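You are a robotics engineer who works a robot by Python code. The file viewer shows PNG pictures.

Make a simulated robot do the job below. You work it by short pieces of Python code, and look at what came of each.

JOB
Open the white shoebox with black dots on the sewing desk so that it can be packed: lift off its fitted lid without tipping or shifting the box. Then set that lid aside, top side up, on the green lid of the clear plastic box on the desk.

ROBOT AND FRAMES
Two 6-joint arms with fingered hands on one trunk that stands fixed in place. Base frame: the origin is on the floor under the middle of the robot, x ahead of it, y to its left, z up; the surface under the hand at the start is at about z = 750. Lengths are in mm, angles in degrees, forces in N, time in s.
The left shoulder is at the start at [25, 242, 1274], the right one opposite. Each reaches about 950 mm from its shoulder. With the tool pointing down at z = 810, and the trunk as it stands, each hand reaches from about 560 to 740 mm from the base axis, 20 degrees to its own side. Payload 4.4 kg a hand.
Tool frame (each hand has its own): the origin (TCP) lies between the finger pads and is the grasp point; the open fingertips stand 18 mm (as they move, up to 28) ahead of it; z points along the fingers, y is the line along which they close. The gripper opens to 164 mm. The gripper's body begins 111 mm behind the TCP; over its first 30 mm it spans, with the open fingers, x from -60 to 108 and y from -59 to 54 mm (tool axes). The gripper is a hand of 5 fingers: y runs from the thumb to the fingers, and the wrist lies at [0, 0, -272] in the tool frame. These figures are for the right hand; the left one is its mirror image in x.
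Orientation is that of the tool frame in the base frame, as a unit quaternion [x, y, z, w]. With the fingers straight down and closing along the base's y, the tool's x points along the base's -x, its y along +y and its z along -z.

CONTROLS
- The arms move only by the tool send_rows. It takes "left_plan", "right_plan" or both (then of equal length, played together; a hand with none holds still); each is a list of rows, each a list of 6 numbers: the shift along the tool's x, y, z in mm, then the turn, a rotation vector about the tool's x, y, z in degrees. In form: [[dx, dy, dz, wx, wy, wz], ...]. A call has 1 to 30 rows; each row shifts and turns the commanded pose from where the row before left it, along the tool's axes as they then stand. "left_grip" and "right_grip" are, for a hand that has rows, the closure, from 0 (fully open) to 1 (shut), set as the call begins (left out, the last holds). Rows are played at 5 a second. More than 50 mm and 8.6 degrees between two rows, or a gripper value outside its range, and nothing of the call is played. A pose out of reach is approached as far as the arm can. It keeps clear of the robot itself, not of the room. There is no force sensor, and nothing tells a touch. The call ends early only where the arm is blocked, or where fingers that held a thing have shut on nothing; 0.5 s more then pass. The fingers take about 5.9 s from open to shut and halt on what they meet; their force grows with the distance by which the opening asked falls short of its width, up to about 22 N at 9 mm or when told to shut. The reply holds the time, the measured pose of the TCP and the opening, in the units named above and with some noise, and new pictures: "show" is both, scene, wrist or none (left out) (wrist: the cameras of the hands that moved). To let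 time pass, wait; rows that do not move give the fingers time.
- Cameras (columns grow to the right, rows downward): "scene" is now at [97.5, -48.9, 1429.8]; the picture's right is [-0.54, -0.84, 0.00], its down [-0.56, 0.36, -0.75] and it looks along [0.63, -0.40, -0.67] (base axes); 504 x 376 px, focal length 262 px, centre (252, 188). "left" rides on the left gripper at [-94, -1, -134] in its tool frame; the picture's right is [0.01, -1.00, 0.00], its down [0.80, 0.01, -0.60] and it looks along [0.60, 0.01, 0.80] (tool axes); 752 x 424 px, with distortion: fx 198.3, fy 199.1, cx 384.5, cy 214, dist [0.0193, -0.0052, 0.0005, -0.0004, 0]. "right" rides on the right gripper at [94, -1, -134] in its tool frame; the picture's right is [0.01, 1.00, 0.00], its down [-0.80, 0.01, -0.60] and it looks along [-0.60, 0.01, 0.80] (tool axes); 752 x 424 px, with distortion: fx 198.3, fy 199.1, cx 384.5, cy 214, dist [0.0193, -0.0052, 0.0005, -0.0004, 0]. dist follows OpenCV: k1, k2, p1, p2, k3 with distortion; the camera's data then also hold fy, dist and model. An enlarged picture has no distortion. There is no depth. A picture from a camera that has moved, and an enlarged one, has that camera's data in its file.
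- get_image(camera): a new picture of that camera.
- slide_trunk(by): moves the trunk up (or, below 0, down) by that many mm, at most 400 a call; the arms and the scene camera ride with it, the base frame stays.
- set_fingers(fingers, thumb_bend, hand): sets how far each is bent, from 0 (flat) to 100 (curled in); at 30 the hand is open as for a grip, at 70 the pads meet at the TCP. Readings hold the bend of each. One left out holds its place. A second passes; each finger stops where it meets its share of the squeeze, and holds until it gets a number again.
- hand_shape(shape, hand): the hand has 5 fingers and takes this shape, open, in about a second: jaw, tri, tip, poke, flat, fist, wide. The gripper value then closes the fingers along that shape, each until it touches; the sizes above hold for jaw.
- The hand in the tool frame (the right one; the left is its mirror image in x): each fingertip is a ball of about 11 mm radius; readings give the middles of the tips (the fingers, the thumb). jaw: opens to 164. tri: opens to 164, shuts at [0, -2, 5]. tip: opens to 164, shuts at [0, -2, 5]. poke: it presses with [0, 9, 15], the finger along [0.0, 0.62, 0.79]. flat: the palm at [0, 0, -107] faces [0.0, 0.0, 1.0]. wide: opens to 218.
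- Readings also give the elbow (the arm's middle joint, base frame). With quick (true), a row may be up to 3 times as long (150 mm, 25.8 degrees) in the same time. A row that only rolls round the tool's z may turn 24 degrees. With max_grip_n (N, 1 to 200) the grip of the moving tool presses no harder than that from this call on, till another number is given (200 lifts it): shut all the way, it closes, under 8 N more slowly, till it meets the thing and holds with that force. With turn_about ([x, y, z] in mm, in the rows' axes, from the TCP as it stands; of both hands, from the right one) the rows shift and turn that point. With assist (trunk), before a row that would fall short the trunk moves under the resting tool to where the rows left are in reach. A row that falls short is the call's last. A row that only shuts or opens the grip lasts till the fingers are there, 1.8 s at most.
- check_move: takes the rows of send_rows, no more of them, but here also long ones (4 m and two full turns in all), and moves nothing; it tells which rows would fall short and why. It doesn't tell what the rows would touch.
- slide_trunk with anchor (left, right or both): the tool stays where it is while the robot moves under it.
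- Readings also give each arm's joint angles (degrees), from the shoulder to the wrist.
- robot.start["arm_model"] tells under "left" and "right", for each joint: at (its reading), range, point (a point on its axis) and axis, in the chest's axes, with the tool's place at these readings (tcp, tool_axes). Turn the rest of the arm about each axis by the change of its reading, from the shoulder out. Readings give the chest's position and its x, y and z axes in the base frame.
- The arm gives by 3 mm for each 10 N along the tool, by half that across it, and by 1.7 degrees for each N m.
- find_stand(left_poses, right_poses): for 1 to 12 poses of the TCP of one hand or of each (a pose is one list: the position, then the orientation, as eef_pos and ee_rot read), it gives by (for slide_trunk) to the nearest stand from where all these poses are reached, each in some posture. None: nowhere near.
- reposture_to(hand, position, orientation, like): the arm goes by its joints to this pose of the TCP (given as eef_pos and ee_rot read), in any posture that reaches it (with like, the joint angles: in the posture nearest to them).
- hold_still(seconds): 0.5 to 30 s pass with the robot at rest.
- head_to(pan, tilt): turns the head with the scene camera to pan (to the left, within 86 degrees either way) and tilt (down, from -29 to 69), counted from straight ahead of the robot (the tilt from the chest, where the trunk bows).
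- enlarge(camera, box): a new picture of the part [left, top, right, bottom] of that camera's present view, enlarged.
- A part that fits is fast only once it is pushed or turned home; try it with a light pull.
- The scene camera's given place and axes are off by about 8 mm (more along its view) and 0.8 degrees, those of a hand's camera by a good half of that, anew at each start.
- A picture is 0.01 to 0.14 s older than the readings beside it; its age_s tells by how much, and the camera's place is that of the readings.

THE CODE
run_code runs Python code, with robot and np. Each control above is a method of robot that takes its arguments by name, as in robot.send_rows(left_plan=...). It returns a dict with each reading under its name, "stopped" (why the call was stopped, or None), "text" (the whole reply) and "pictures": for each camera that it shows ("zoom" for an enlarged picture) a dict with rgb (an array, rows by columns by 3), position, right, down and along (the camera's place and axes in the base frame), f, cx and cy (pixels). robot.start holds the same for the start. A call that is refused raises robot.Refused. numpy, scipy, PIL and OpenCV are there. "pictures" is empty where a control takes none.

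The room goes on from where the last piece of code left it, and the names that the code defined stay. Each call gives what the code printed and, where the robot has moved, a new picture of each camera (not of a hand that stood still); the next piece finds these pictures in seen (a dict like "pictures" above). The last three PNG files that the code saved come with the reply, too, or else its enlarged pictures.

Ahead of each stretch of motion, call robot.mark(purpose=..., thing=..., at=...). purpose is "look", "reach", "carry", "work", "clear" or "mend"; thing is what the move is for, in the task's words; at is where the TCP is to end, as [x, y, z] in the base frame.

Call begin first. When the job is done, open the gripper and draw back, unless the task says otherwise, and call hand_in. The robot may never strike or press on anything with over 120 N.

Request:
begin()

```text
The code runs in /workdir/runs/start0.
clock: 0.0
left_eef_pos: [288.6, 338.4, 951.5]
left_ee_rot: [0.0, 1.0, -0.001, -0.001]
left_gripper_width: 163.9
left_shape: jaw
left_bend: [30.0, 30.0]
left_fingertips: [[-42.7, 93.2, 6.1], [-14.4, 92.8, 6.9], [14.2, 93.3, 5.9], [42.6, 93.4, 5.8], [0.0, -96.8, 2.9]]
left_joint angles: [3.0, 59.8, 0.0, 141.8, -108.2, 114.5, -40.8]
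left_elbow: [66.1, 549.2, 1097.3]
right_eef_pos: [367.9, -393.4, 1100.4]
right_ee_rot: [0.001, 1.0, 0.0, 0.0]
right_gripper_width: 163.9
right_shape: jaw
right_bend: [30.0, 30.0]
right_fingertips: [[42.9, 93.9, 6.8], [13.5, 91.7, 7.2], [-14.0, 93.1, 7.0], [-43.0, 92.9, 7.2], [-0.2, -96.3, 3.4]]
right_joint angles: [-10.2, 140.2, 0.0, 121.4, -48.6, 56.4, 110.4]
right_elbow: [86.1, -470.2, 1536.0]
trunk travel left (down, up): [-526.0, 216.0]
chest position: [8.0, 0.2, 1272.9]
chest axes: [[0.9998, 0.0002, -0.0175], [-0.0002, 1.0, -0.0002], [0.0175, 0.0002, 0.9998]]
head pan, tilt: [-32.5, 41.7]
at 0 s; pictures: scene, right, left
```

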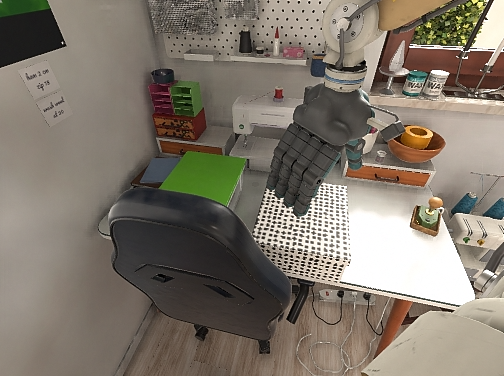

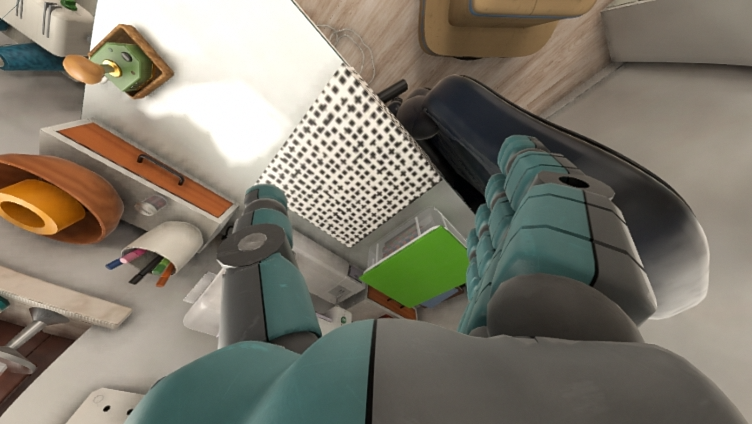

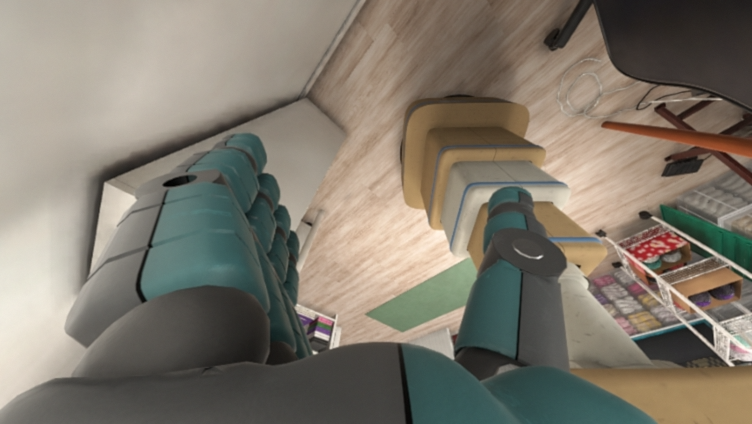

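```python
import numpy as np, json
from PIL import Image
print({k:(v if k not in('pictures','text') else '') for k,v in robot.start.items()})
for k,p in robot.start['pictures'].items():
    print(k,{a:(b if a!='rgb' else b.shape) for a,b in p.items()})
z1=robot.enlarge(camera='scene',box=[230,160,380,300])
z2=robot.enlarge(camera='scene',box=[120,120,280,240])
z3=robot.enlarge(camera='right',box=[230,40,490,320])
for z in (z1,z2,z3):
    print({a:(b if a!='rgb' else b.shape) for a,b in z['pictures']['zoom'].items()})
```

```text
{'stopped': None, 'text': '', 'clock': 0.0, 'left_eef_pos': [288.6, 338.4, 951.5], 'left_ee_rot': [0.0, 1.0, -0.001, -0.001], 'left_gripper_width': 163.9, 'left_shape': 'jaw', 'left_bend': [30.0, 30.0], 'left_fingertips': [[-42.7, 93.2, 6.1], [-14.4, 92.8, 6.9], [14.2, 93.3, 5.9], [42.6, 93.4, 5.8], [0.0, -96.8, 2.9]], 'left_joint angles': [3.0, 59.8, 0.0, 141.8, -108.2, 114.5, -40.8], 'left_elbow': [66.1, 549.2, 1097.3], 'right_eef_pos': [367.9, -393.4, 1100.4], 'right_ee_rot': [0.001, 1.0, 0.0, 0.0], 'right_gripper_width': 163.9, 'right_shape': 'jaw', 'right_bend': [30.0, 30.0], 'right_fingertips': [[42.9, 93.9, 6.8], [13.5, 91.7, 7.2], [-14.0, 93.1, 7.0], [-43.0, 92.9, 7.2], [-0.2, -96.3, 3.4]], 'right_joint angles': [-10.2, 140.2, 0.0, 121.4, -48.6, 56.4, 110.4], 'right_elbow': [86.1, -470.2, 1536.0], 'trunk travel left (down, up)': [-526.0, 216.0], 'chest position': [8.0, 0.2, 1272.9], 'chest axes': [[0.9998, 0.0002, -0.0175], [-0.0002, 1.0, -0.0002], [0.0175, 0.0002, 0.9998]], 'head pan, tilt': [-32.5, 41.7], 'pictures': '', 'arm_model': {'left': {'at': [3.04, 59.78, 0.0, 141.8, -108.16, 114.54, -40.76], 'range': [[-66.0, 170.0], [-23.0, 147.0], [0.0, 0.0], [2.0, 144.0], [-164.0, 164.0], [-115.0, 115.0], [-172.0, 172.0]], 'point': [[15.5,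 170.2, 1.1], [16.6, 242.2, 1.1], [20.9, 333.8, -52.1], [61.8, 547.1, -174.7], [147.9, 491.3, -138.3], [277.9, 338.5, -43.3], [279.0, 338.4, -98.3]], 'axis': [[0.001, -0.9553, -0.2957], [0.9984, -0.0157, 0.0541], [0.0, 0.0, 0.0], [0.0389, -0.5034, -0.8632], [-0.5853, 0.6886, -0.428], [0.7574, 0.6528, 0.0145], [-0.0202, 0.0012, 0.9998]], 'slides': [False, False, False, False, False, False, False], 'tcp': [283.3, 338.2, -315.2], 'tool_axes': [[-0.9998, 0.0002, -0.0202], [0.0002, 1.0, -0.0012], [0.0202, -0.0012, -0.9998]]}, 'right': {'at': [-10.21, 140.2, 0.0, 121.37, -48.64, 56.41, 110.37], 'range': [[-66.0, 170.0], [-23.0, 147.0], [0.0, 0.0], [2.0, 144.0], [-164.0, 164.0], [-115.0, 115.0], [-172.0, 172.0]], 'point': [[15.5, -170.7, 1.0], [11.7, -242.5, 1.3], [21.7, -310.7, 82.0], [75.3, -471.4, 265.0], [176.3, -458.9, 226.3], [352.1, -394.5, 107.0], [353.2, -394.6, 52.0]], 'axis': [[-0.001, -0.9554, 0.2953], [-0.9848, 0.0523, 0.1658], [0.0, 0.0, 0.0], [0.1464, 0.7642, 0.6281], [0.7919, 0.29, -0.5374], [-0.3483, 0.9374, -0.0074], [0.0203, -0.0004, -0.9998]], 'slides': [False, False, False, False, False, False, False], 'tcp': [357.6, -394.6, -164.9], 'tool_axes': [[-0.9998, -0.0003, -0.0203], [-0.0003, 1.0, -0.0004], [0.0203, -0.0004, -0.9998]]}}}
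scene {'position': array([  97.5,  -48.9, 1429.8]), 'right': array([-0.5367, -0.8438,  0.002 ]), 'down': array([-0.5635,  0.3566, -0.7452]), 'along': array([ 0.628 , -0.4011, -0.6668]), 'f': 261.6, 'cx': 252.0, 'cy': 188.0, 'age_s': 0.043, 'rgb': (376, 504, 3)}
right {'position': array([ 273.2, -394.8, 1233.5]), 'right': array([-0.0126,  0.9999, -0.0021]), 'down': array([0.8008, 0.0113, 0.5988]), 'along': array([ 0.5988,  0.0059, -0.8009]), 'f': 198.3, 'cx': 384.5, 'cy': 214.0, 'fy': 199.1, 'dist': array([ 0.0193, -0.0052,  0.0005, -0.0004,  0.    ]), 'model': 'radial', 'age_s': 0.019, 'rgb': (424, 752, 3)}
left {'position': array([ 383.3,  337.8, 1085.2]), 'right': array([-0.0109, -0.9999,  0.0016]), 'down': array([-0.8   ,  0.0097,  0.6   ]), 'along': array([-0.6   ,  0.0052, -0.8   ]), 'f': 198.3, 'cx': 384.5, 'cy': 214.0, 'fy': 199.1, 'dist': array([ 0.0193, -0.0052,  0.0005, -0.0004,  0.    ]), 'model': 'radial', 'age_s': 0.047, 'rgb': (424, 752, 3)}
{'position': array([  97.5,  -48.9, 1429.8]), 'right': array([-0.5367, -0.8438,  0.002 ]), 'down': array([-0.5635,  0.3566, -0.7452]), 'along': array([ 0.628 , -0.4011, -0.6668]), 'f': 702.5, 'cx': 109.7, 'cy': 75.2, 'age_s': 0.043, 'rgb': (376, 504, 3)}
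{'position': array([  97.5,  -48.9, 1429.8]), 'right': array([-0.5367, -0.8438,  0.002 ]), 'down': array([-0.5635,  0.3566, -0.7452]), 'along': array([ 0.628 , -0.4011, -0.6668]), 'f': 819.6, 'cx': 414.9, 'cy': 213.1, 'age_s': 0.043, 'rgb': (376, 504, 3)}
{'position': array([ 273.2, -394.8, 1233.5]), 'right': array([-0.0126,  0.9999, -0.0021]), 'down': array([0.8008, 0.0113, 0.5988]), 'along': array([ 0.5988,  0.0059, -0.8009]), 'f': 301.7, 'cx': 412.3, 'cy': 260.9, 'age_s': 0.019, 'rgb': (421, 752, 3)}
at 0 s; pictures: 002_zoom.png, 003_zoom.png, 004_zoom.png
```

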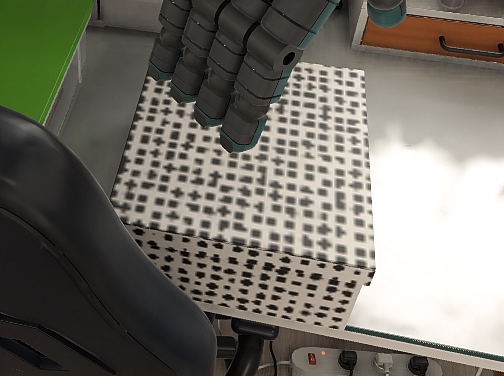

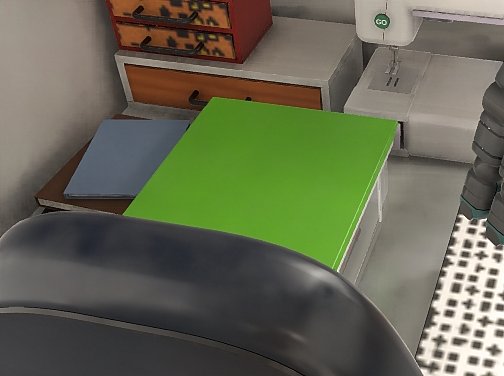

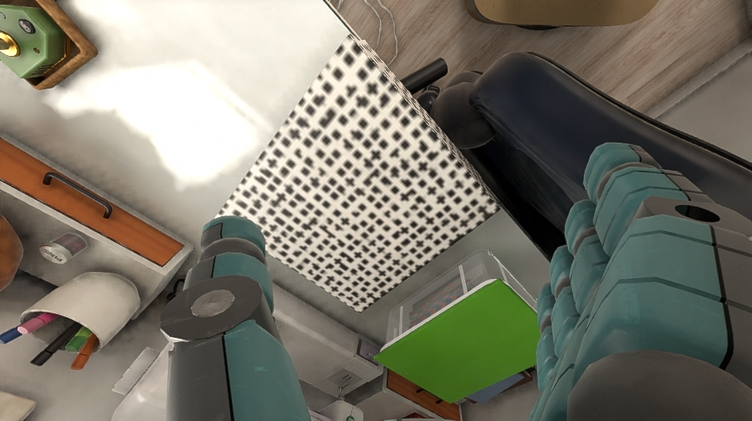

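```python
import cv2
from scipy.spatial.transform import Rotation as Rot
np.set_printoptions(precision=1,suppress=True)
def ray(p,u,v):
    if 'dist' in p and p.get('dist') is not None:
        K=np.array([[p['f'],0,p['cx']],[0,p['fy'],p['cy']],[0,0,1]])
        x,y=cv2.undistortPoints(np.array([[[u,v]]],float),K,np.array(p['dist']))[0,0]
    else:
        x,y=(u-p['cx'])/p['f'],(v-p['cy'])/p['f']
    d=x*np.array(p['right'])+y*np.array(p['down'])+np.array(p['along'])
    return np.array(p['position'],float),d/np.linalg.norm(d)
def onz(p,u,v,z):
    o,d=ray(p,u,v); return o+d*(z-o[2])/d[2]
def tri(*rs):
    A=np.zeros((3,3));b=np.zeros(3)
    for o,d in rs:
        M=np.eye(3)-np.outer(d,d);A+=M;b+=M@o
    X=np.linalg.solve(A,b)
    return X,[round(float(np.linalg.norm(np.cross(X-o,d))),1) for o,d in rs]
def proj(p,X):
    X=np.atleast_2d(X)-np.array(p['position'])
    c=np.stack([X@np.array(p['right']),X@np.array(p['down']),X@np.array(p['along'])],1)
    if 'dist' in p and p.get('dist') is not None:
        K=np.array([[p['f'],0,p['cx']],[0,p['fy'],p['cy']],[0,0,1]])
        return cv2.projectPoints(c,np.zeros(3),np.zeros(3),K,np.array(p['dist']))[0][:,0]
    return np.stack([p['cx']+p['f']*c[:,0]/c[:,2],p['cy']+p['f']*c[:,1]/c[:,2]],1)
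def zoom(cam,box,name=None,s=2):
    p=robot.enlarge(camera=cam,box=box)['pictures']['zoom']
    if name:
        im=Image.fromarray(p['rgb']); im.resize((im.width*s,im.height*s),Image.BICUBIC).save(name)
    return p
Z1,Z2,Z3=[z['pictures']['zoom'] for z in (z1,z2,z3)]
print(tri(ray(Z1,375,268),ray(Z3,351,36)))
print(tri(ray(Z2,211,97),ray(Z3,450,403)))
print(tri(ray(Z2,398,120),ray(Z3,374,357)))
A=zoom('scene',[310,235,370,290],'a.png')
B=zoom('right',[320,50,470,200],'b.png')
C=zoom('right',[330,190,490,320],'c.png')
```

```text
(array([ 274.7, -456.4,  859.5]), [0.2, 0.2])
(array([ 958.6, -297. ,  861.8]), [6.0, 6.0])
(array([ 787.9, -465. ,  862.4]), [3.4, 3.4])
at 0 s; pictures: a.png, b.png, c.png
```

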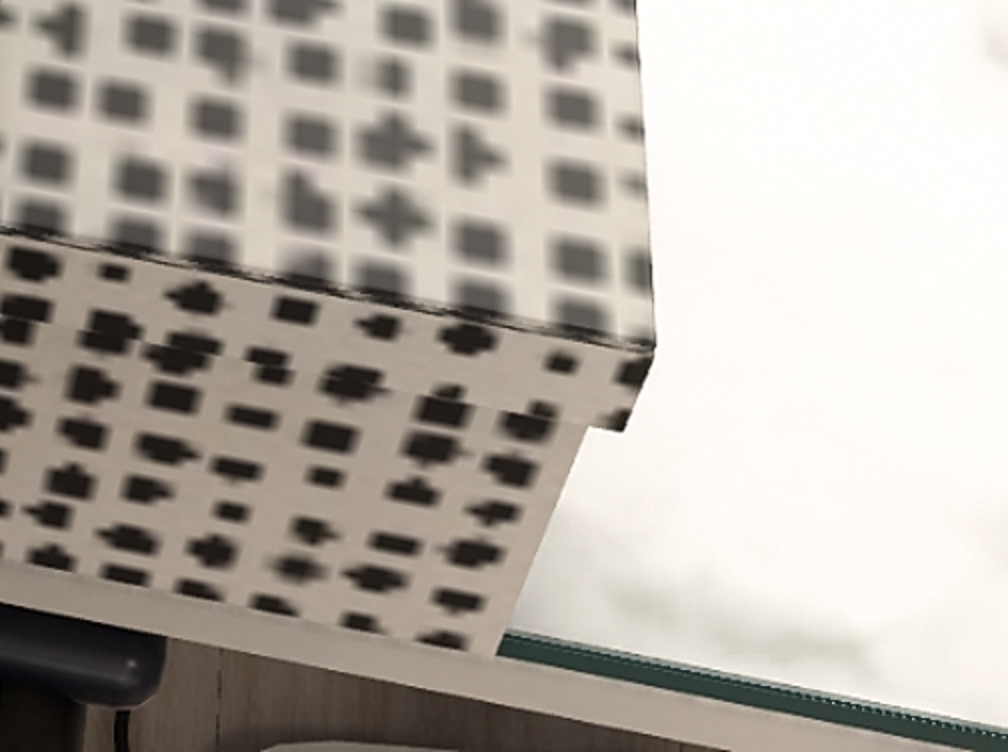

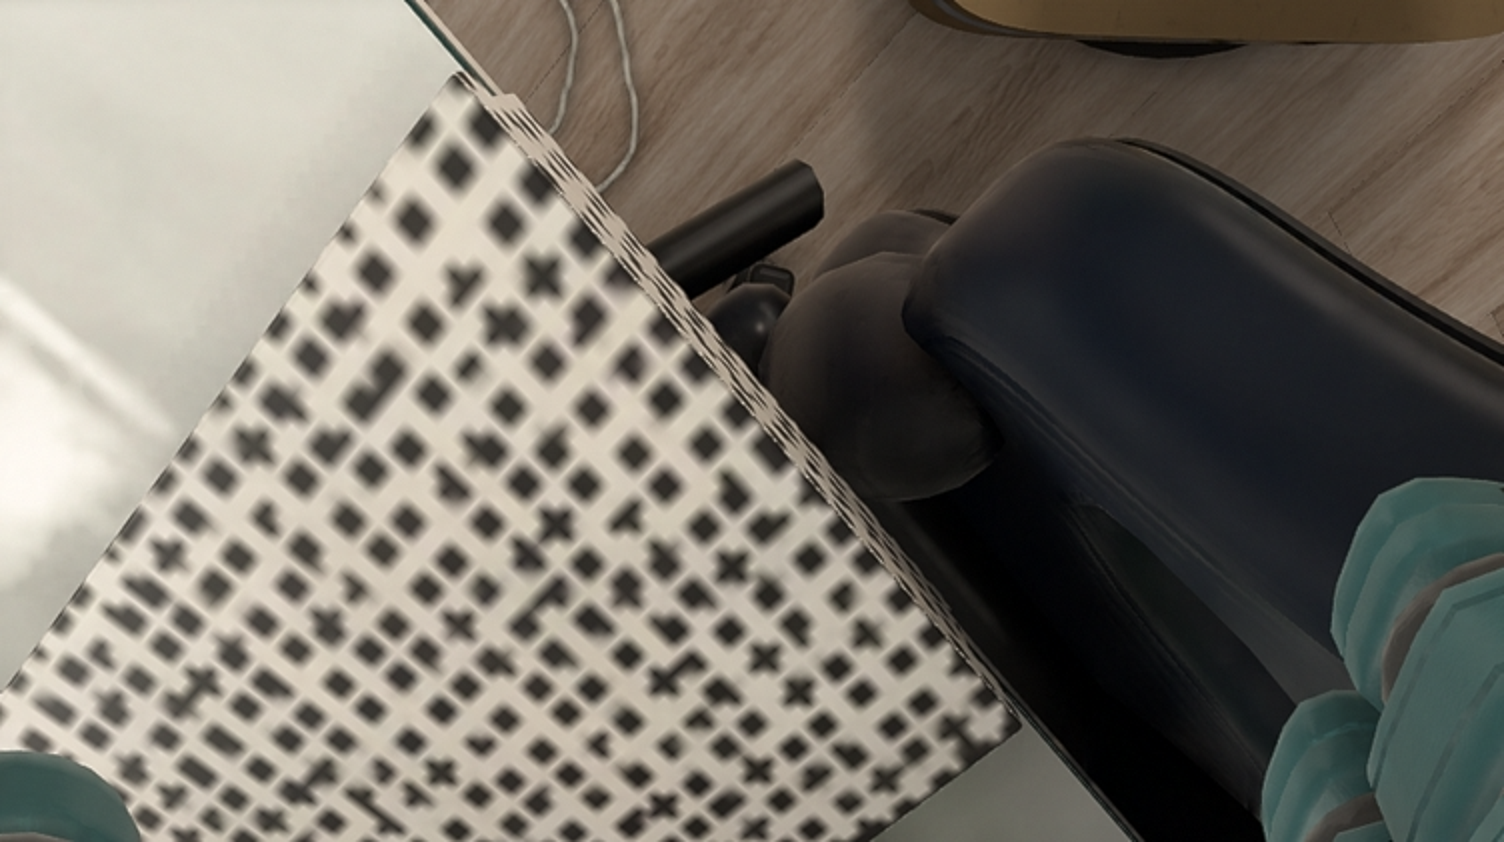

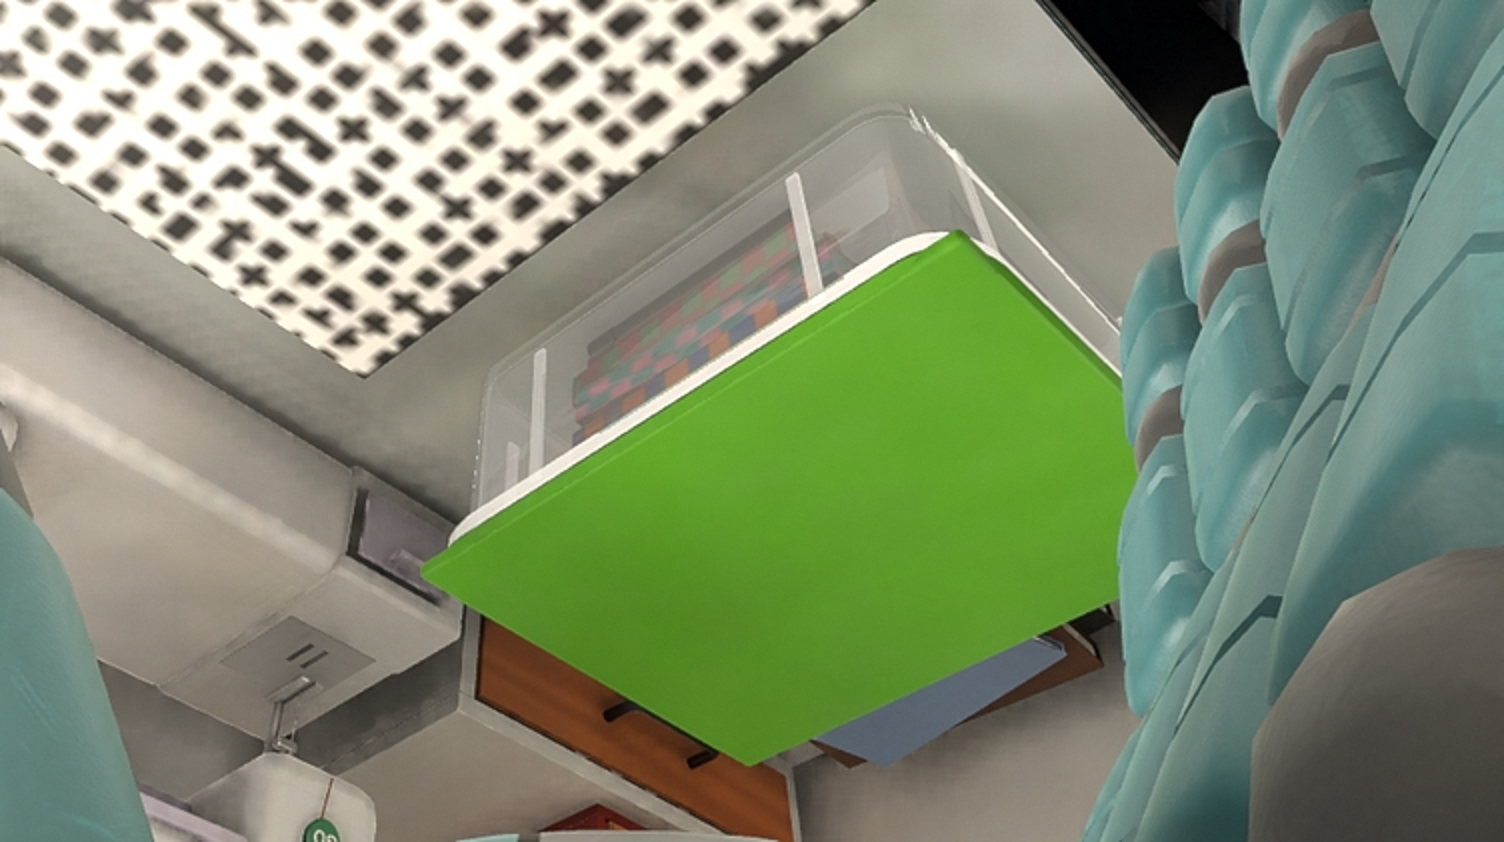

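```python
X,e=tri(ray(A,655/2,349/2),ray(B,460/2,71/2));print('corner near right top',X,e)
print('box bottom corner',tri(ray(A,497/2,655/2),ray(B,517/2,95/2)))
for z in (850,860,870):
    c0=onz(B,230,35.5,z);c1=onz(B,1019/2,724/2,z);c2=onz(C,365/2,378/2,z)
    s0=onz(A,655/2,349/2,z);s3=onz(Z1,364,69,z)
    print(z,c0,c1,c2,s0,s3,np.linalg.norm(c1-c0),np.linalg.norm(c2-c1),np.linalg.norm(s3-s0))
    for a,b in((c0,c1),(c1,c2),(s0,s3)):
        print('   ang',np.degrees(np.arctan2(*(b-a)[[1,0]])))
    print('  scene left edge',onz(Z1,110,193,z),onz(Z1,148,75,z), 'near edge',onz(Z1,130,224,z))
# skirt bottom
o,d=ray(A,623/2,431/2); t=np.linalg.norm((X-o)[:2])/np.linalg.norm(d[:2]);print('skirt bottom',o+d*t)
for z in (740,750,760): print(onz(A,497/2,655/2,z),onz(B,517/2,95/2,z))
g1=tri(ray(Z2,211,97),ray(C,750/2,767/2));g2=tri(ray(Z2,398,120),ray(C,421/2,573/2));print(g1,g2)
for z in (855,862,870,880):
    print(z,onz(C,750/2,767/2,z),onz(C,421/2,573/2,z),onz(C,960/2,238/2,z),'|',onz(Z2,211,97,z),onz(Z2,398,120,z),onz(Z2,124,214,z),onz(Z2,333,266,z))
D=zoom('scene',[90,160,310,330],'a.png')
E=zoom('right',[390,50,730,330],'b.png')
F=zoom('scene',[200,60,460,260],'c.png')
```

```text
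corner near right top [ 273.2 -457.3  857.1] [0.6, 0.6]
box bottom corner (array([ 278.6, -458.4,  737. ]), [0.6, 0.6])
850 [ 272.7 -458.8  850. ] [ 466.2 -270.5  850. ] [ 679.  -484.6  850. ] [ 275.9 -462.   850. ] [ 483.2 -672.8  850. ] 269.97964120476945 301.8684864734199 295.6640692429836
   ang 44.208745071919
   ang -45.1770108849191
   ang -45.48977874652912
  scene left edge [ 488.  -299.1  850. ] [ 618.5 -437.9  850. ] near edge [ 444.2 -295.   850. ]
860 [ 272.7 -457.1  860. ] [ 461.2 -273.7  860. ] [ 668.4 -482.3  860. ] [ 272.8 -454.9  860. ] [ 476.5 -662.1  860. ] 262.9397548630544 293.9970787426919 290.5646544578338
   ang 44.20874507191899
   ang -45.17701088491908
   ang -45.4897787465291
  scene left edge [ 481.3 -294.8  860. ] [ 609.5 -431.2  860. ] near edge [ 438.3 -290.7  860. ]
870 [ 272.7 -455.4  870. ] [ 456.1 -277.   870. ] [ 657.8 -479.9  870. ] [ 269.8 -447.7  870. ] [ 469.9 -651.3  870. ] 255.89986852133947 286.12567101196385 285.465239672684
   ang 44.208745071919
   ang -45.17701088491909
   ang -45.48977874652911
  scene left edge [ 474.5 -290.5  870. ] [ 600.5 -424.5  870. ] near edge [ 432.3 -286.5  870. ]
skirt bottom [ 273.  -457.4  830.1]
[ 277.2 -456.9  740. ] [ 279.1 -457.7  740. ]
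[ 274.6 -451.   750. ] [ 278.9 -456.4  750. ]
[ 272.  -445.1  760. ] [ 278.8 -455.2  760. ]
(array([ 956.3, -296.4,  863.6]), [6.3, 6.3]) (array([ 788.5, -465.3,  863.3]), [4.5, 4.5])
855 [ 985.4 -294.4  855. ] [ 808.  -468.6  855. ] [ 593.4 -248.5  855. ] | [ 958.4 -296.2  855. ] [ 791.6 -467.7  855. ] [ 800.9 -136.   855. ] [ 616.2 -285.   855. ]
862 [ 972.2 -296.2  862. ] [ 798.1 -467.2  862. ] [ 587.5 -251.2  862. ] | [ 947.9 -293.2  862. ] [ 783.2 -462.6  862. ] [ 792.3 -134.9  862. ] [ 609.8 -282.2  862. ]
870 [ 957.2 -298.4  870. ] [ 786.8 -465.7  870. ] [ 580.7 -254.3  870. ] | [ 935.9 -289.8  870. ] [ 773.5 -456.8  870. ] [ 782.6 -133.7  870. ] [ 602.6 -278.9  870. ]
880 [ 938.3 -301.   880. ] [ 772.7 -463.7  880. ] [ 572.2 -258.1  880. ] | [ 921.  -285.5  880. ] [ 761.5 -449.5  880. ] [ 770.3 -132.2  880. ] [ 593.6 -274.8  880. ]
at 0 s; pictures: a.png, b.png, c.png
```

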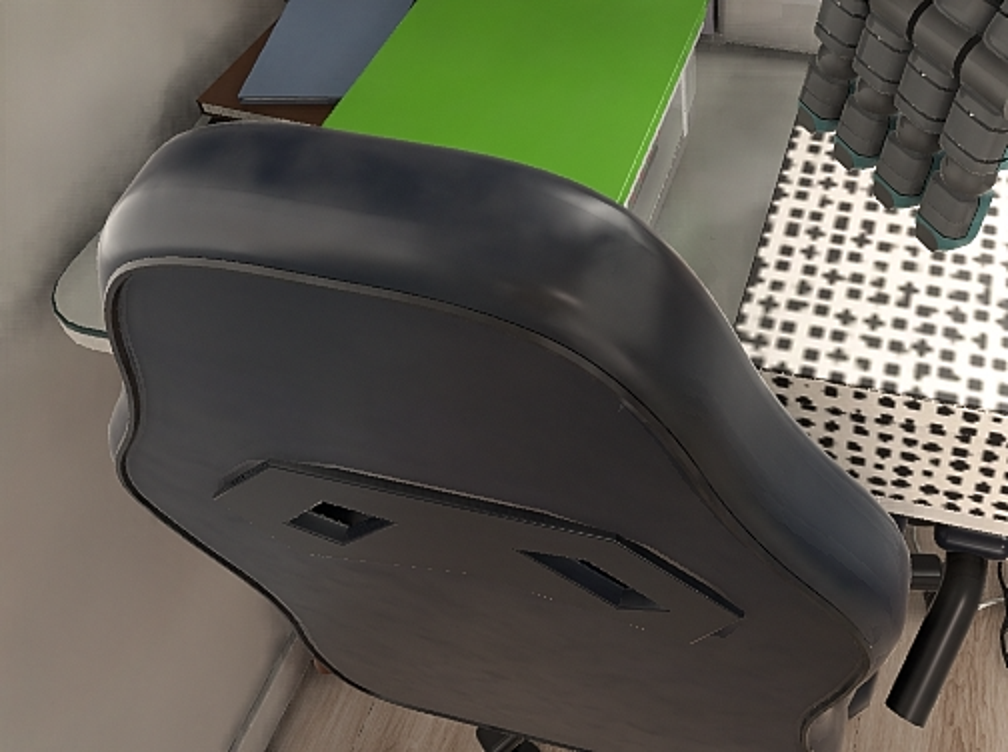

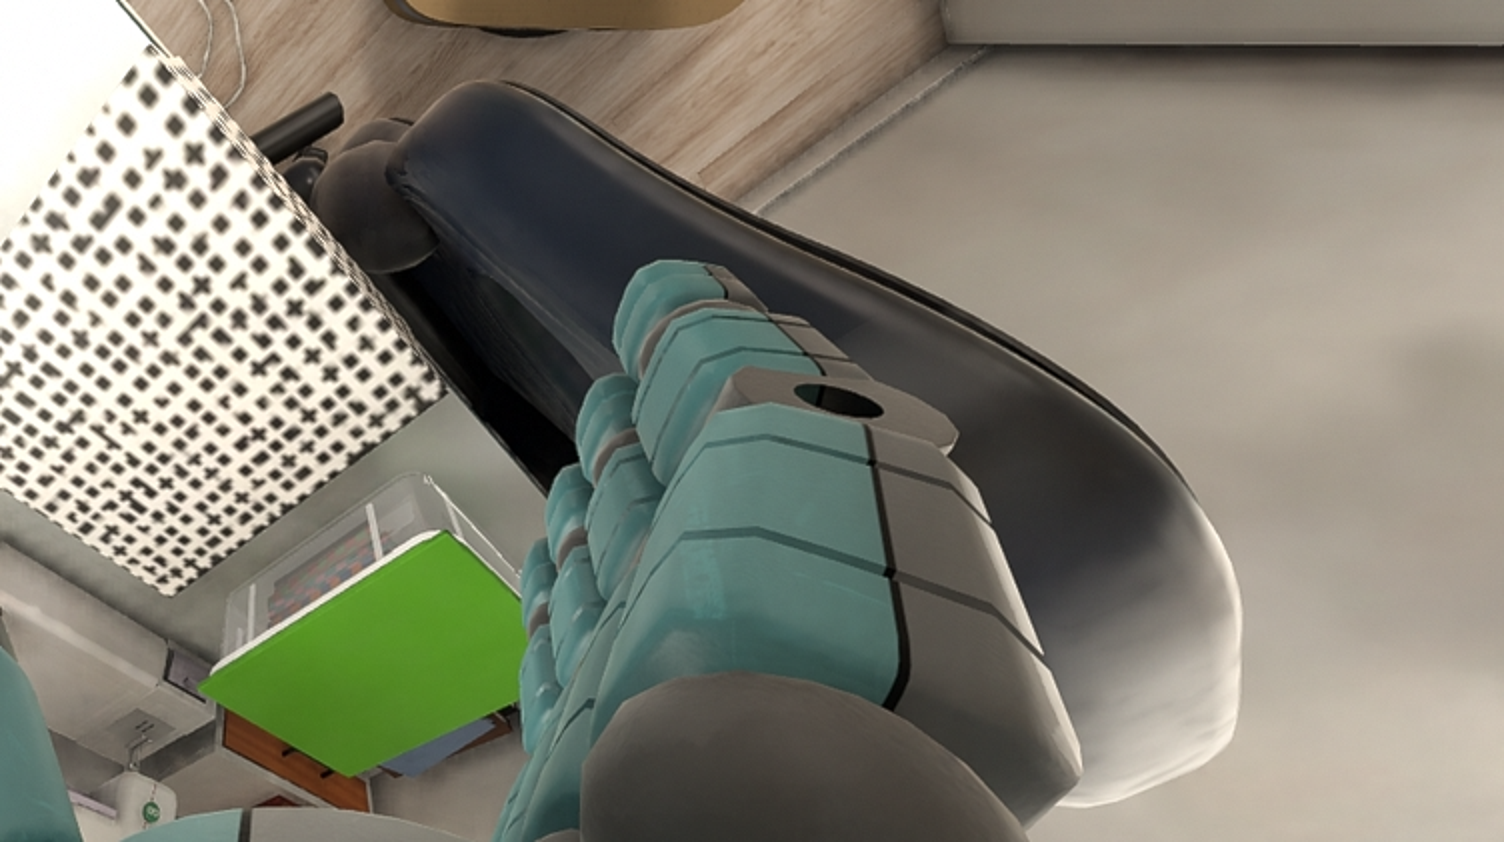

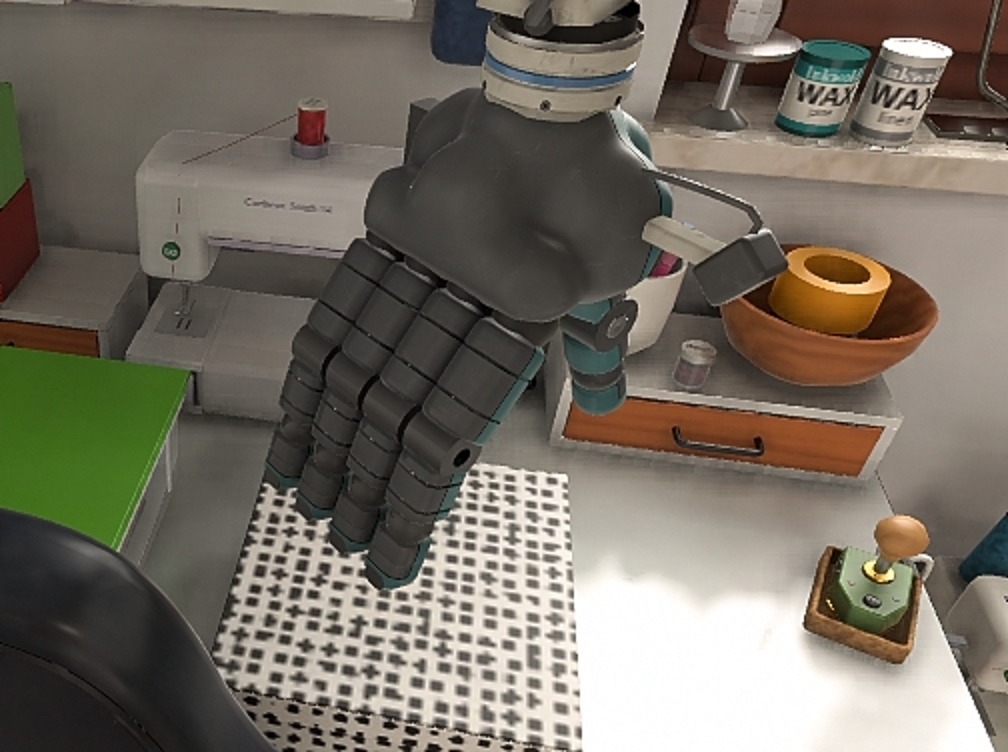

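```python
ang=np.radians(44.5);U=np.array([np.cos(ang),np.sin(ang),0]);V=np.array([np.sin(ang),-np.cos(ang),0]);Zv=np.array([0,0,1.])
C0=np.array([273.,-457.3,0])
def uv(X): X=np.asarray(X)-C0; return np.stack([X@U,X@V,X@Zv],-1)
def W(u,v,z): return C0+u*U+v*V+z*Zv
ps=np.array([(108,300),(120,272),(150,260),(250,267),(400,290),(500,325),(600,372),(650,415),(700,475),(750,545),(800,590),(850,630),(872,660),(860,685),(815,715)])/2
pr=np.array([(505,82),(560,105),(640,160),(720,205),(800,243),(900,285),(1000,335),(1080,385),(1140,435),(1190,490)])/2
def dens(P,n=30): return np.concatenate([np.linspace(P[i],P[i+1],n,endpoint=False) for i in range(len(P)-1)])
PS=dens(ps)
for q in pr:
    r=ray(E,*q);res=[tri(r,ray(D,*s)) for s in PS];e=np.array([np.linalg.norm(np.cross(x[0]-r[0],r[1])) for x in res])
    idx=[i for i in range(1,len(e)-1) if e[i]<=e[i-1] and e[i]<e[i+1] and e[i]<6]
    print(q*2,[(PS[i]*2,res[i][0],uv(res[i][0]),round(e[i],1)) for i in idx])
# overhang
def onplane(p,u_,v_,P0,n):
    o,d=ray(p,u_,v_);return o+d*((P0-o)@n)/(d@n)
for q in[(655,349),(623,431),(588,426),(497,655),(0,228),(0,315),(0,558)]:
    print(q,uv(onplane(A,q[0]/2,q[1]/2,C0,V)))
print(uv(A['position']),uv(B['position']),uv([25,242,1274]),uv([25,-242,1274]))
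G=zoom('left',[500,0,752,200],'a.png')
```

```text
[505.  82.] [(array([869.8, 657. ]), array([ 287.7, -257.9,  801. ]), array([ 150.2, -131.9,  801. ]), np.float64(0.1)), (array([846.5, 694. ]), array([ 289. , -246.5,  765.2]), array([ 159.2, -139.1,  765.2]), np.float64(0.1))]
[560. 105.] [(array([840., 622.]), array([ 295.9, -240.4,  847.5]), array([ 168.3, -138.6,  847.5]), np.float64(0.1))]
[640. 160.] [(array([778.3, 570.5]), array([ 315.2, -213.9,  897.1]), array([ 200.7, -144. ,  897.1]), np.float64(0.1))]
[720. 205.] [(array([733.3, 521.7]), array([ 326.9, -195.8,  942.2]), array([ 221.8, -148.8,  942.2]), np.float64(0.1))]
[800. 243.] [(array([703.3, 479.7]), array([ 332.9, -183.8,  980.6]), array([ 234.5, -153.1,  980.6]), np.float64(0.3))]
[900. 285.] [(array([668.3, 437. ]), array([ 338.1, -170.9, 1017.1]), array([ 247.2, -158.7, 1017.1]), np.float64(0.1))]
[1000.  335.] [(array([628.3, 396.4]), array([ 345.1, -158.2, 1046.2]), array([ 261.1, -162.8, 1046.2]), np.float64(0.1))]
[1080.  385.] [(array([586.7, 365.7]), array([ 353.4, -145.9, 1065.4]), array([ 275.6, -165.8, 1065.4]), np.float64(0.2))]
[1140.  435.] [(array([540. , 343.8]), array([ 363.5, -132.4, 1077.5]), array([ 292.3, -168.3, 1077.5]), np.float64(0.0))]
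[1190.  490.] [(array([486.7, 320.3]), array([ 376.3, -117.9, 1087.8]), array([ 311.6, -169.7, 1087.8]), np.float64(0.0))]
(655, 349) [  0.9  -0.  857.4]
(623, 431) [ -0.   -0.  830.2]
(588, 426) [  6.2  -0.  829.6]
(497, 655) [  4.3  -0.  744.5]
(0, 228) [120.    0.  856.1]
(0, 315) [116.4   0.  828.4]
(0, 558) [105.   -0.  742.3]
[ 161.1 -414.3 1429.8] [  43.9  -44.4 1233.5] [ 313.3 -672.6 1274. ] [ -26.  -327.4 1274. ]
at 0 s; pictures: a.png
```

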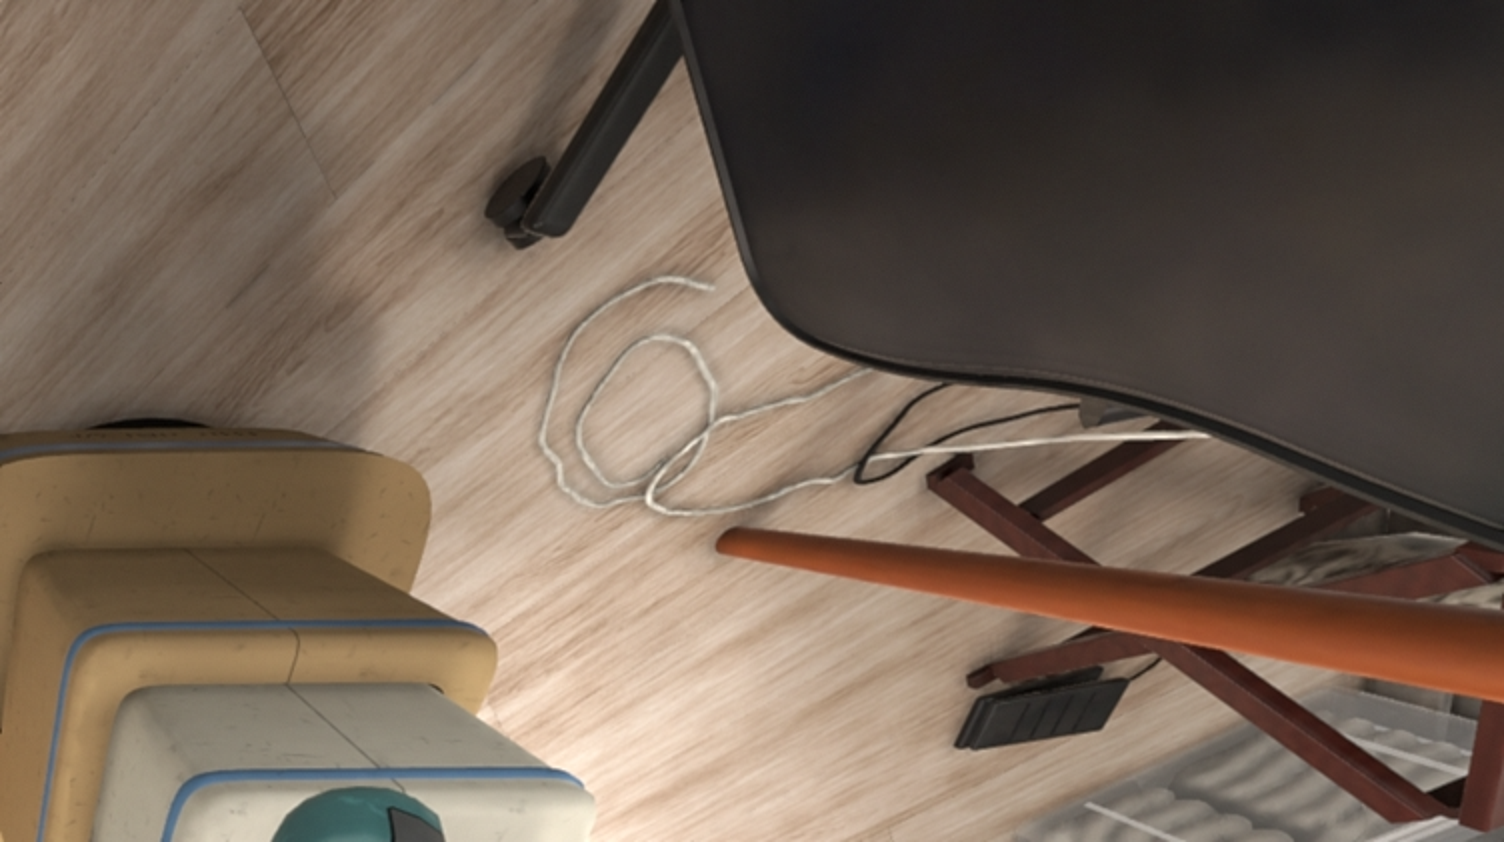

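```python
S0=robot.start['pictures']['scene'];R0=robot.start['pictures']['right'];L0=robot.start['pictures']['left']
print('wall',uv(onz(S0,155,305,0)),uv(onz(S0,118,375,0)),uv(onz(L0,305,97,0)),uv(onz(L0,362,0,0)),uv(onz(L0,346,134,0)),uv(onz(R0,607,62,0)))
n=np.array([0,1,0.125]);n=n[0]*U+n[1]*V+n[2]*Zv
for q in ps: print(q*2,uv(onplane(D,*q,W(0,-170,1090),n)))
for q in [(240,122),(400,143),(560,178),(630,212)]:
    print(q,[uv(onz(D,q[0]/2,q[1]/2,z)) for z in (1090,1110,1125)])
for q in [(1240,620),(1240,700),(1220,755),(1120,800),(1060,805)]:
    print(q,[uv(onplane(E,q[0]/2,q[1]/2,W(u_,0,0),U)) for u_ in (340,400,470)])
H=zoom('scene',[140,0,400,180],'a.png')
I=zoom('right',[170,200,420,350],'b.png')
J=zoom('scene',[0,0,250,376],'c.png')
```

```text
wall [818.3  88.8   0. ] [ 824.7 -239.8    0. ] [ 811.6 -842.2    0. ] [ 826.7 -415.     0. ] [ 571.9 -837.4    0. ] [ 791.8 -829.9    0. ]
[108. 300.] [ 493.2 -164.1 1042.9]
[120. 272.] [ 474.4 -167.5 1069.8]
[150. 260.] [ 454.  -169.3 1084.4]
[250. 267.] [ 406.7 -170.5 1093.9]
[400. 290.] [ 343.7 -171.  1098. ]
[500. 325.] [ 306.5 -169.5 1086.3]
[600. 372.] [ 270.1 -166.9 1065. ]
[650. 415.] [ 252.6 -163.4 1037.5]
[700. 475.] [ 234.4 -157.6  991.1]
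[750. 545.] [ 213.7 -149.5  925.9]
[800. 590.] [ 189.4 -144.1  882.6]
[850. 630.] [ 162.6 -139.   841.8]
[872. 660.] [ 148.8 -134.1  802.9]
[860. 685.] [ 152.5 -128.1  754.8]
[815. 715.] [ 176.2 -117.9  673. ]
(240, 122) [array([ 458.3,  -92.6, 1090. ]), array([ 440.8, -111.6, 1110. ]), array([ 427.7, -125.8, 1125. ])]
(400, 143) [array([ 383.8,  -89.2, 1090. ]), array([ 370.7, -108.3, 1110. ]), array([ 360.8, -122.7, 1125. ])]
(560, 178) [array([ 309.3,  -93.9, 1090. ]), array([ 300.6, -112.8, 1110. ]), array([ 294. , -126.9, 1125. ])]
(630, 212) [array([ 275.1, -106.1, 1090. ]), array([ 268.3, -124.2, 1110. ]), array([ 263.3, -137.8, 1125. ])]
(1240, 620) [array([ 340. , -157.1, 1113.1]), array([ 400. , -179.9, 1088.7]), array([ 470. , -206.5, 1060.3])]
(1240, 700) [array([ 340. , -139.5, 1132. ]), array([ 400. , -158.8, 1111.5]), array([ 470. , -181.3, 1087.5])]
(1220, 755) [array([ 340. , -125.4, 1142.9]), array([ 400. , -141.9, 1124.6]), array([ 470. , -161. , 1103.2])]
(1120, 800) [array([ 340. , -100.7, 1147. ]), array([ 400. , -112.1, 1129.4]), array([ 470. , -125.4, 1109. ])]
(1060, 805) [array([ 340. ,  -89. , 1144.5]), array([ 400. ,  -98. , 1126.5]), array([ 470. , -108.6, 1105.4])]
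at 0 s; pictures: a.png, b.png, c.png
```

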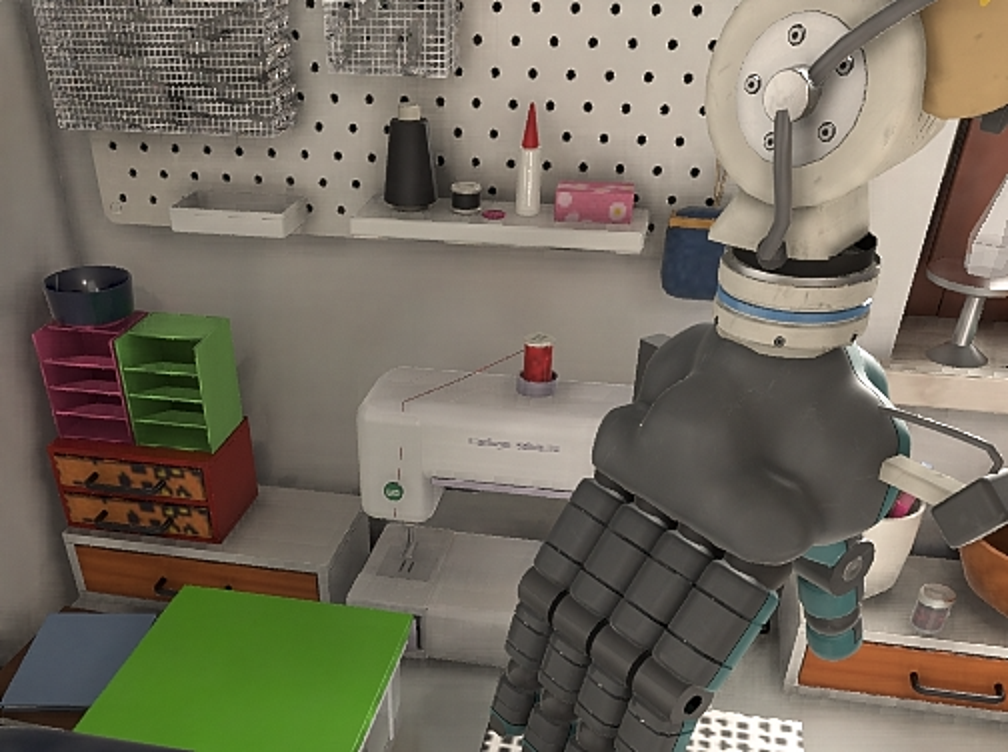

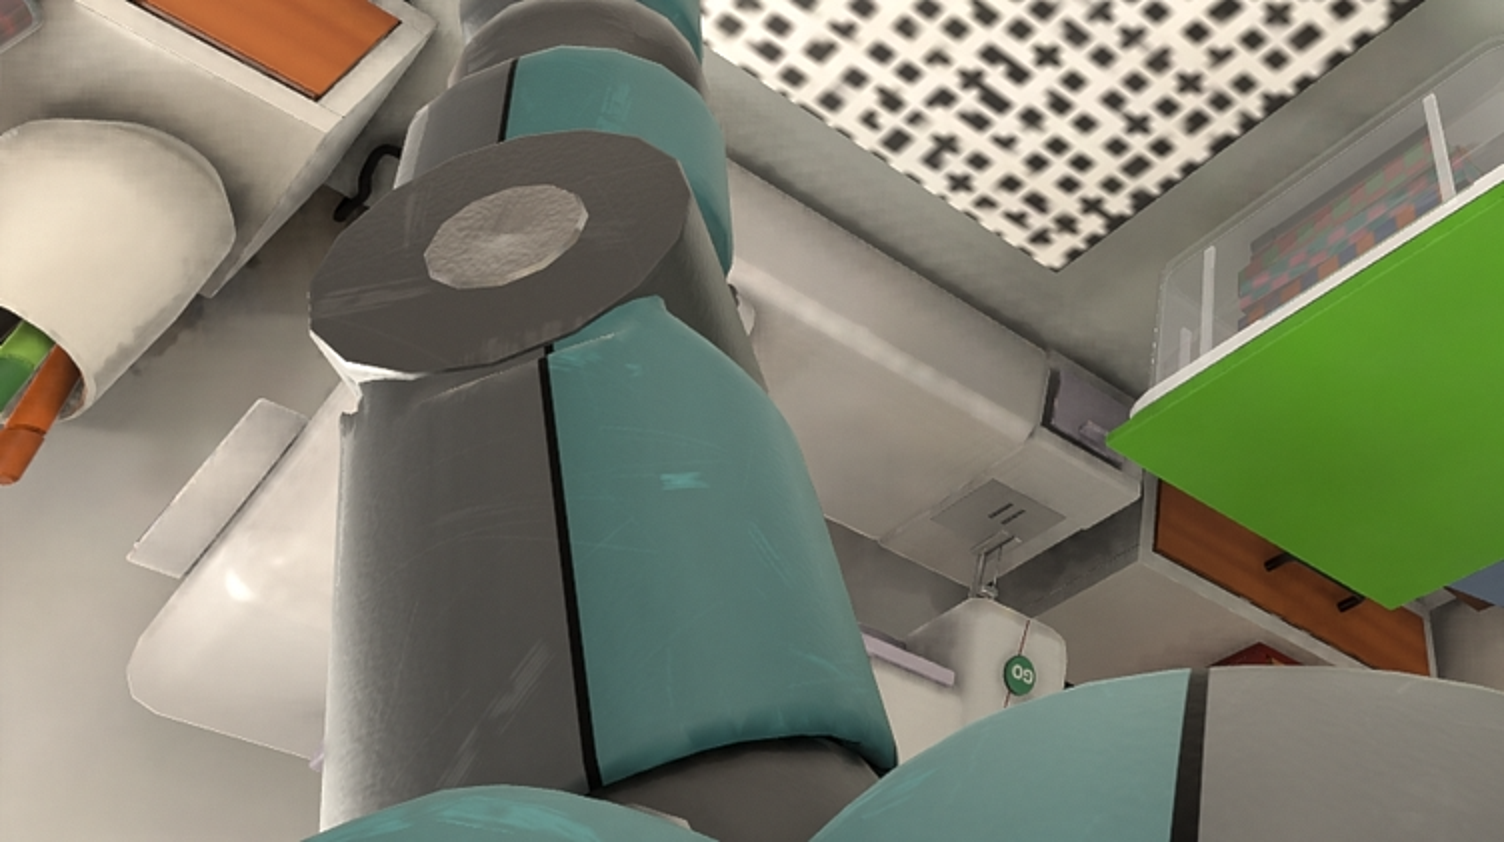

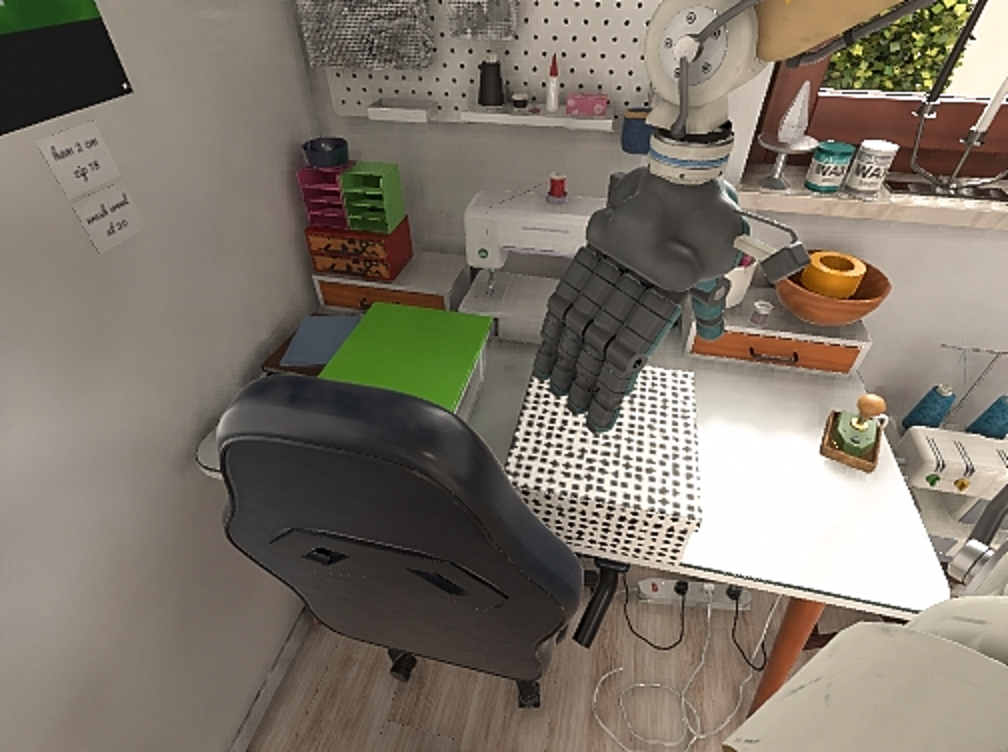

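```python
from scipy.optimize import least_squares
AM=robot.start['arm_model']
def fk(hand,q,chest=None,axes=None):
    m=AM[hand];chest=np.array(robot.start['chest position']) if chest is None else np.array(chest)
    Ax=np.array(robot.start['chest axes'] if axes is None else axes).T
    R=np.eye(3);t=np.zeros(3);pts=[]
    for i in range(7):
        p=np.array(m['point'][i]);a=np.array(m['axis'][i]);pts.append(R@p+t)
        if np.linalg.norm(a)>0:
            Ri=Rot.from_rotvec(a/np.linalg.norm(a)*np.radians(q[i]-m['at'][i])).as_matrix()
            t=t+R@(p-Ri@p);R=R@Ri
    return chest+Ax@(R@np.array(m['tcp'])+t),Ax@R@np.array(m['tool_axes']).T,chest+np.array(pts)@Ax.T
ii=[0,1,3,4,5,6]
def ik(hand,P,R,q0,chest=None):
    rg=np.array(AM[hand]['range'])[ii]
    def f(x):
        q=np.zeros(7);q[ii]=x;p,r,_=fk(hand,q,chest)
        return np.r_[p-P,300*Rot.from_matrix(r@R.T).as_rotvec()]
    s=least_squares(f,np.clip(np.array(q0)[ii],rg[:,0]+.01,rg[:,1]-.01),bounds=(rg[:,0],rg[:,1]))
    q=np.zeros(7);q[ii]=s.x;return q,np.linalg.norm(s.fun)
def Rp(pitch,yaw=0):
    p=np.radians(pitch);h=Rot.from_euler('z',yaw,degrees=True).apply(U)
    z=h*np.cos(p)-Zv*np.sin(p);y=h*np.sin(p)+Zv*np.cos(p);return np.stack([np.cross(y,z),y,z],1)
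q0=robot.start['right_joint angles']
print(fk('right',q0)[0])
rng=np.random.default_rng(0)
for name,P,R in [('grasp',W(10,147,860),Rp(30)),('place',W(350,200,895),Rp(30,-10)),('place+',W(350,240,895),Rp(30,10))]:
    sols=[]
    for k in range(14):
        rg=np.array(AM['right']['range']);qq=q0 if k==0 else rng.uniform(rg[:,0],rg[:,1])
        q,e=ik('right',P,R,qq)
        if k==0: print(name,'from start',q,round(e,1))
        if e<1 and not any(np.abs(q-s).max()<2 for s in sols): sols.append(q)
    for q in sols: print('   ',q,'elbow',uv(fk('right',q)[2][3]),'wrist',uv(fk('right',q)[2][5]))
P0=np.array(robot.start['right_eef_pos']);Rr0=Rot.from_quat(robot.start['right_ee_rot']).as_matrix()
def intool(p,u_,v_,x,P=P0,R=Rr0): return R.T@(onplane(p,u_,v_,P+R[:,0]*x,R[:,0])-P)
for x in (10,13,16): print('thumb joint',intool(I,506/2,236/2,x),'finger pip',intool(E,838/2,400/2,43+x))
print('tips px',proj(R0,P0+np.array(robot.start['right_fingertips'])@Rr0.T))
for q in [(217,255),(222,300),(218,345),(245,200),(290,235),(300,280),(322,335)]: print(q,intool(R0,*q,0),intool(R0,*q,11))
print('knob',tri(ray(F,900/2,538/2),ray(R0,82,68)))
print('tray',[uv(onz(F,a/2,b/2,770)) for a,b in[(828,548),(805,620),(910,655),(925,570)]])
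K=zoom('right',[190,160,380,370],'a.png')
```

```text
[ 362.6 -394.1 1101.8]
grasp from start [-20.2  67.6   0.   71.4 -35.3  61.   75.3] 0.0
    [-20.2  67.6   0.   71.4 -35.3  61.   75.3] elbow [-296.9 -136.5 1144.1] wrist [-225.5  147.1  995.9]
    [ -20.3   67.6    0.    71.4  144.8  -61.  -104.7] elbow [-296.9 -136.6 1144.1] wrist [-225.6  147.   995.9]
place from start [ 15.4  39.3   0.   80.4 -99.8  50.2 130.5] 0.0
    [ 15.4  39.3   0.   80.4 -99.8  50.2 130.5] elbow [ -95.2  -89.6 1018.1] wrist [ 118.1  159.1 1031. ]
    [ 15.4  39.3   0.   80.4  80.2 -50.2 -49.5] elbow [ -95.3  -89.6 1018.1] wrist [ 118.   159.1 1030.8]
place+ from start [ 38.2  40.4   0.   37.8 -84.5  74.3  92.1] 0.0
    [ 38.2  40.4   0.   37.8 -84.5  74.3  92.1] elbow [  -0.2  -19.1 1090.1] wrist [ 118.1  280.9 1031. ]
    [ 38.2  40.4   0.   37.8  95.5 -74.3 -87.9] elbow [  -0.3  -19.1 1090. ] wrist [ 118.   280.9 1030.8]
thumb joint [ 10.  -78.2 -48.9] finger pip [ 53.   84.8 -51.3]
thumb joint [ 13.  -75.5 -51.9] finger pip [ 56.   78.6 -57.2]
thumb joint [ 16.  -72.8 -54.9] finger pip [ 59.   72.4 -63.1]
tips px [[516.6 156.7]
 [498.4 192. ]
 [489.  218.9]
 [479.  242.1]
 [268.9 205.6]]
(217, 255) [  -0.  -102.5  -50.2] [ 11.  -90.8 -59.8]
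(222, 300) [ -0.  -80.8 -78.9] [ 11.  -71.6 -85.2]
(218, 345) [ -0.  -69.6 -98.6] [  11.   -61.7 -102.6]
(245, 200) [   0.  -119.9   11. ] [  11.  -106.2   -5.8]
(290, 235) [ -0.  -65.5 -31.9] [ 11.  -58.1 -43.6]
(300, 280) [ -0.  -46.5 -67.4] [ 11.  -41.3 -75. ]
(322, 335) [  0.  -27.5 -94.8] [ 11.  -24.5 -99.2]
knob (array([ 287.3, -899.2,  815.3]), [4.6, 4.6])
tray [array([-258.1,  344.6,  770. ]), array([-218.4,  245.7,  770. ]), array([-296.5,  224.7,  770. ]), array([-338.3,  334.5,  770. ])]
at 0 s; pictures: a.png
```

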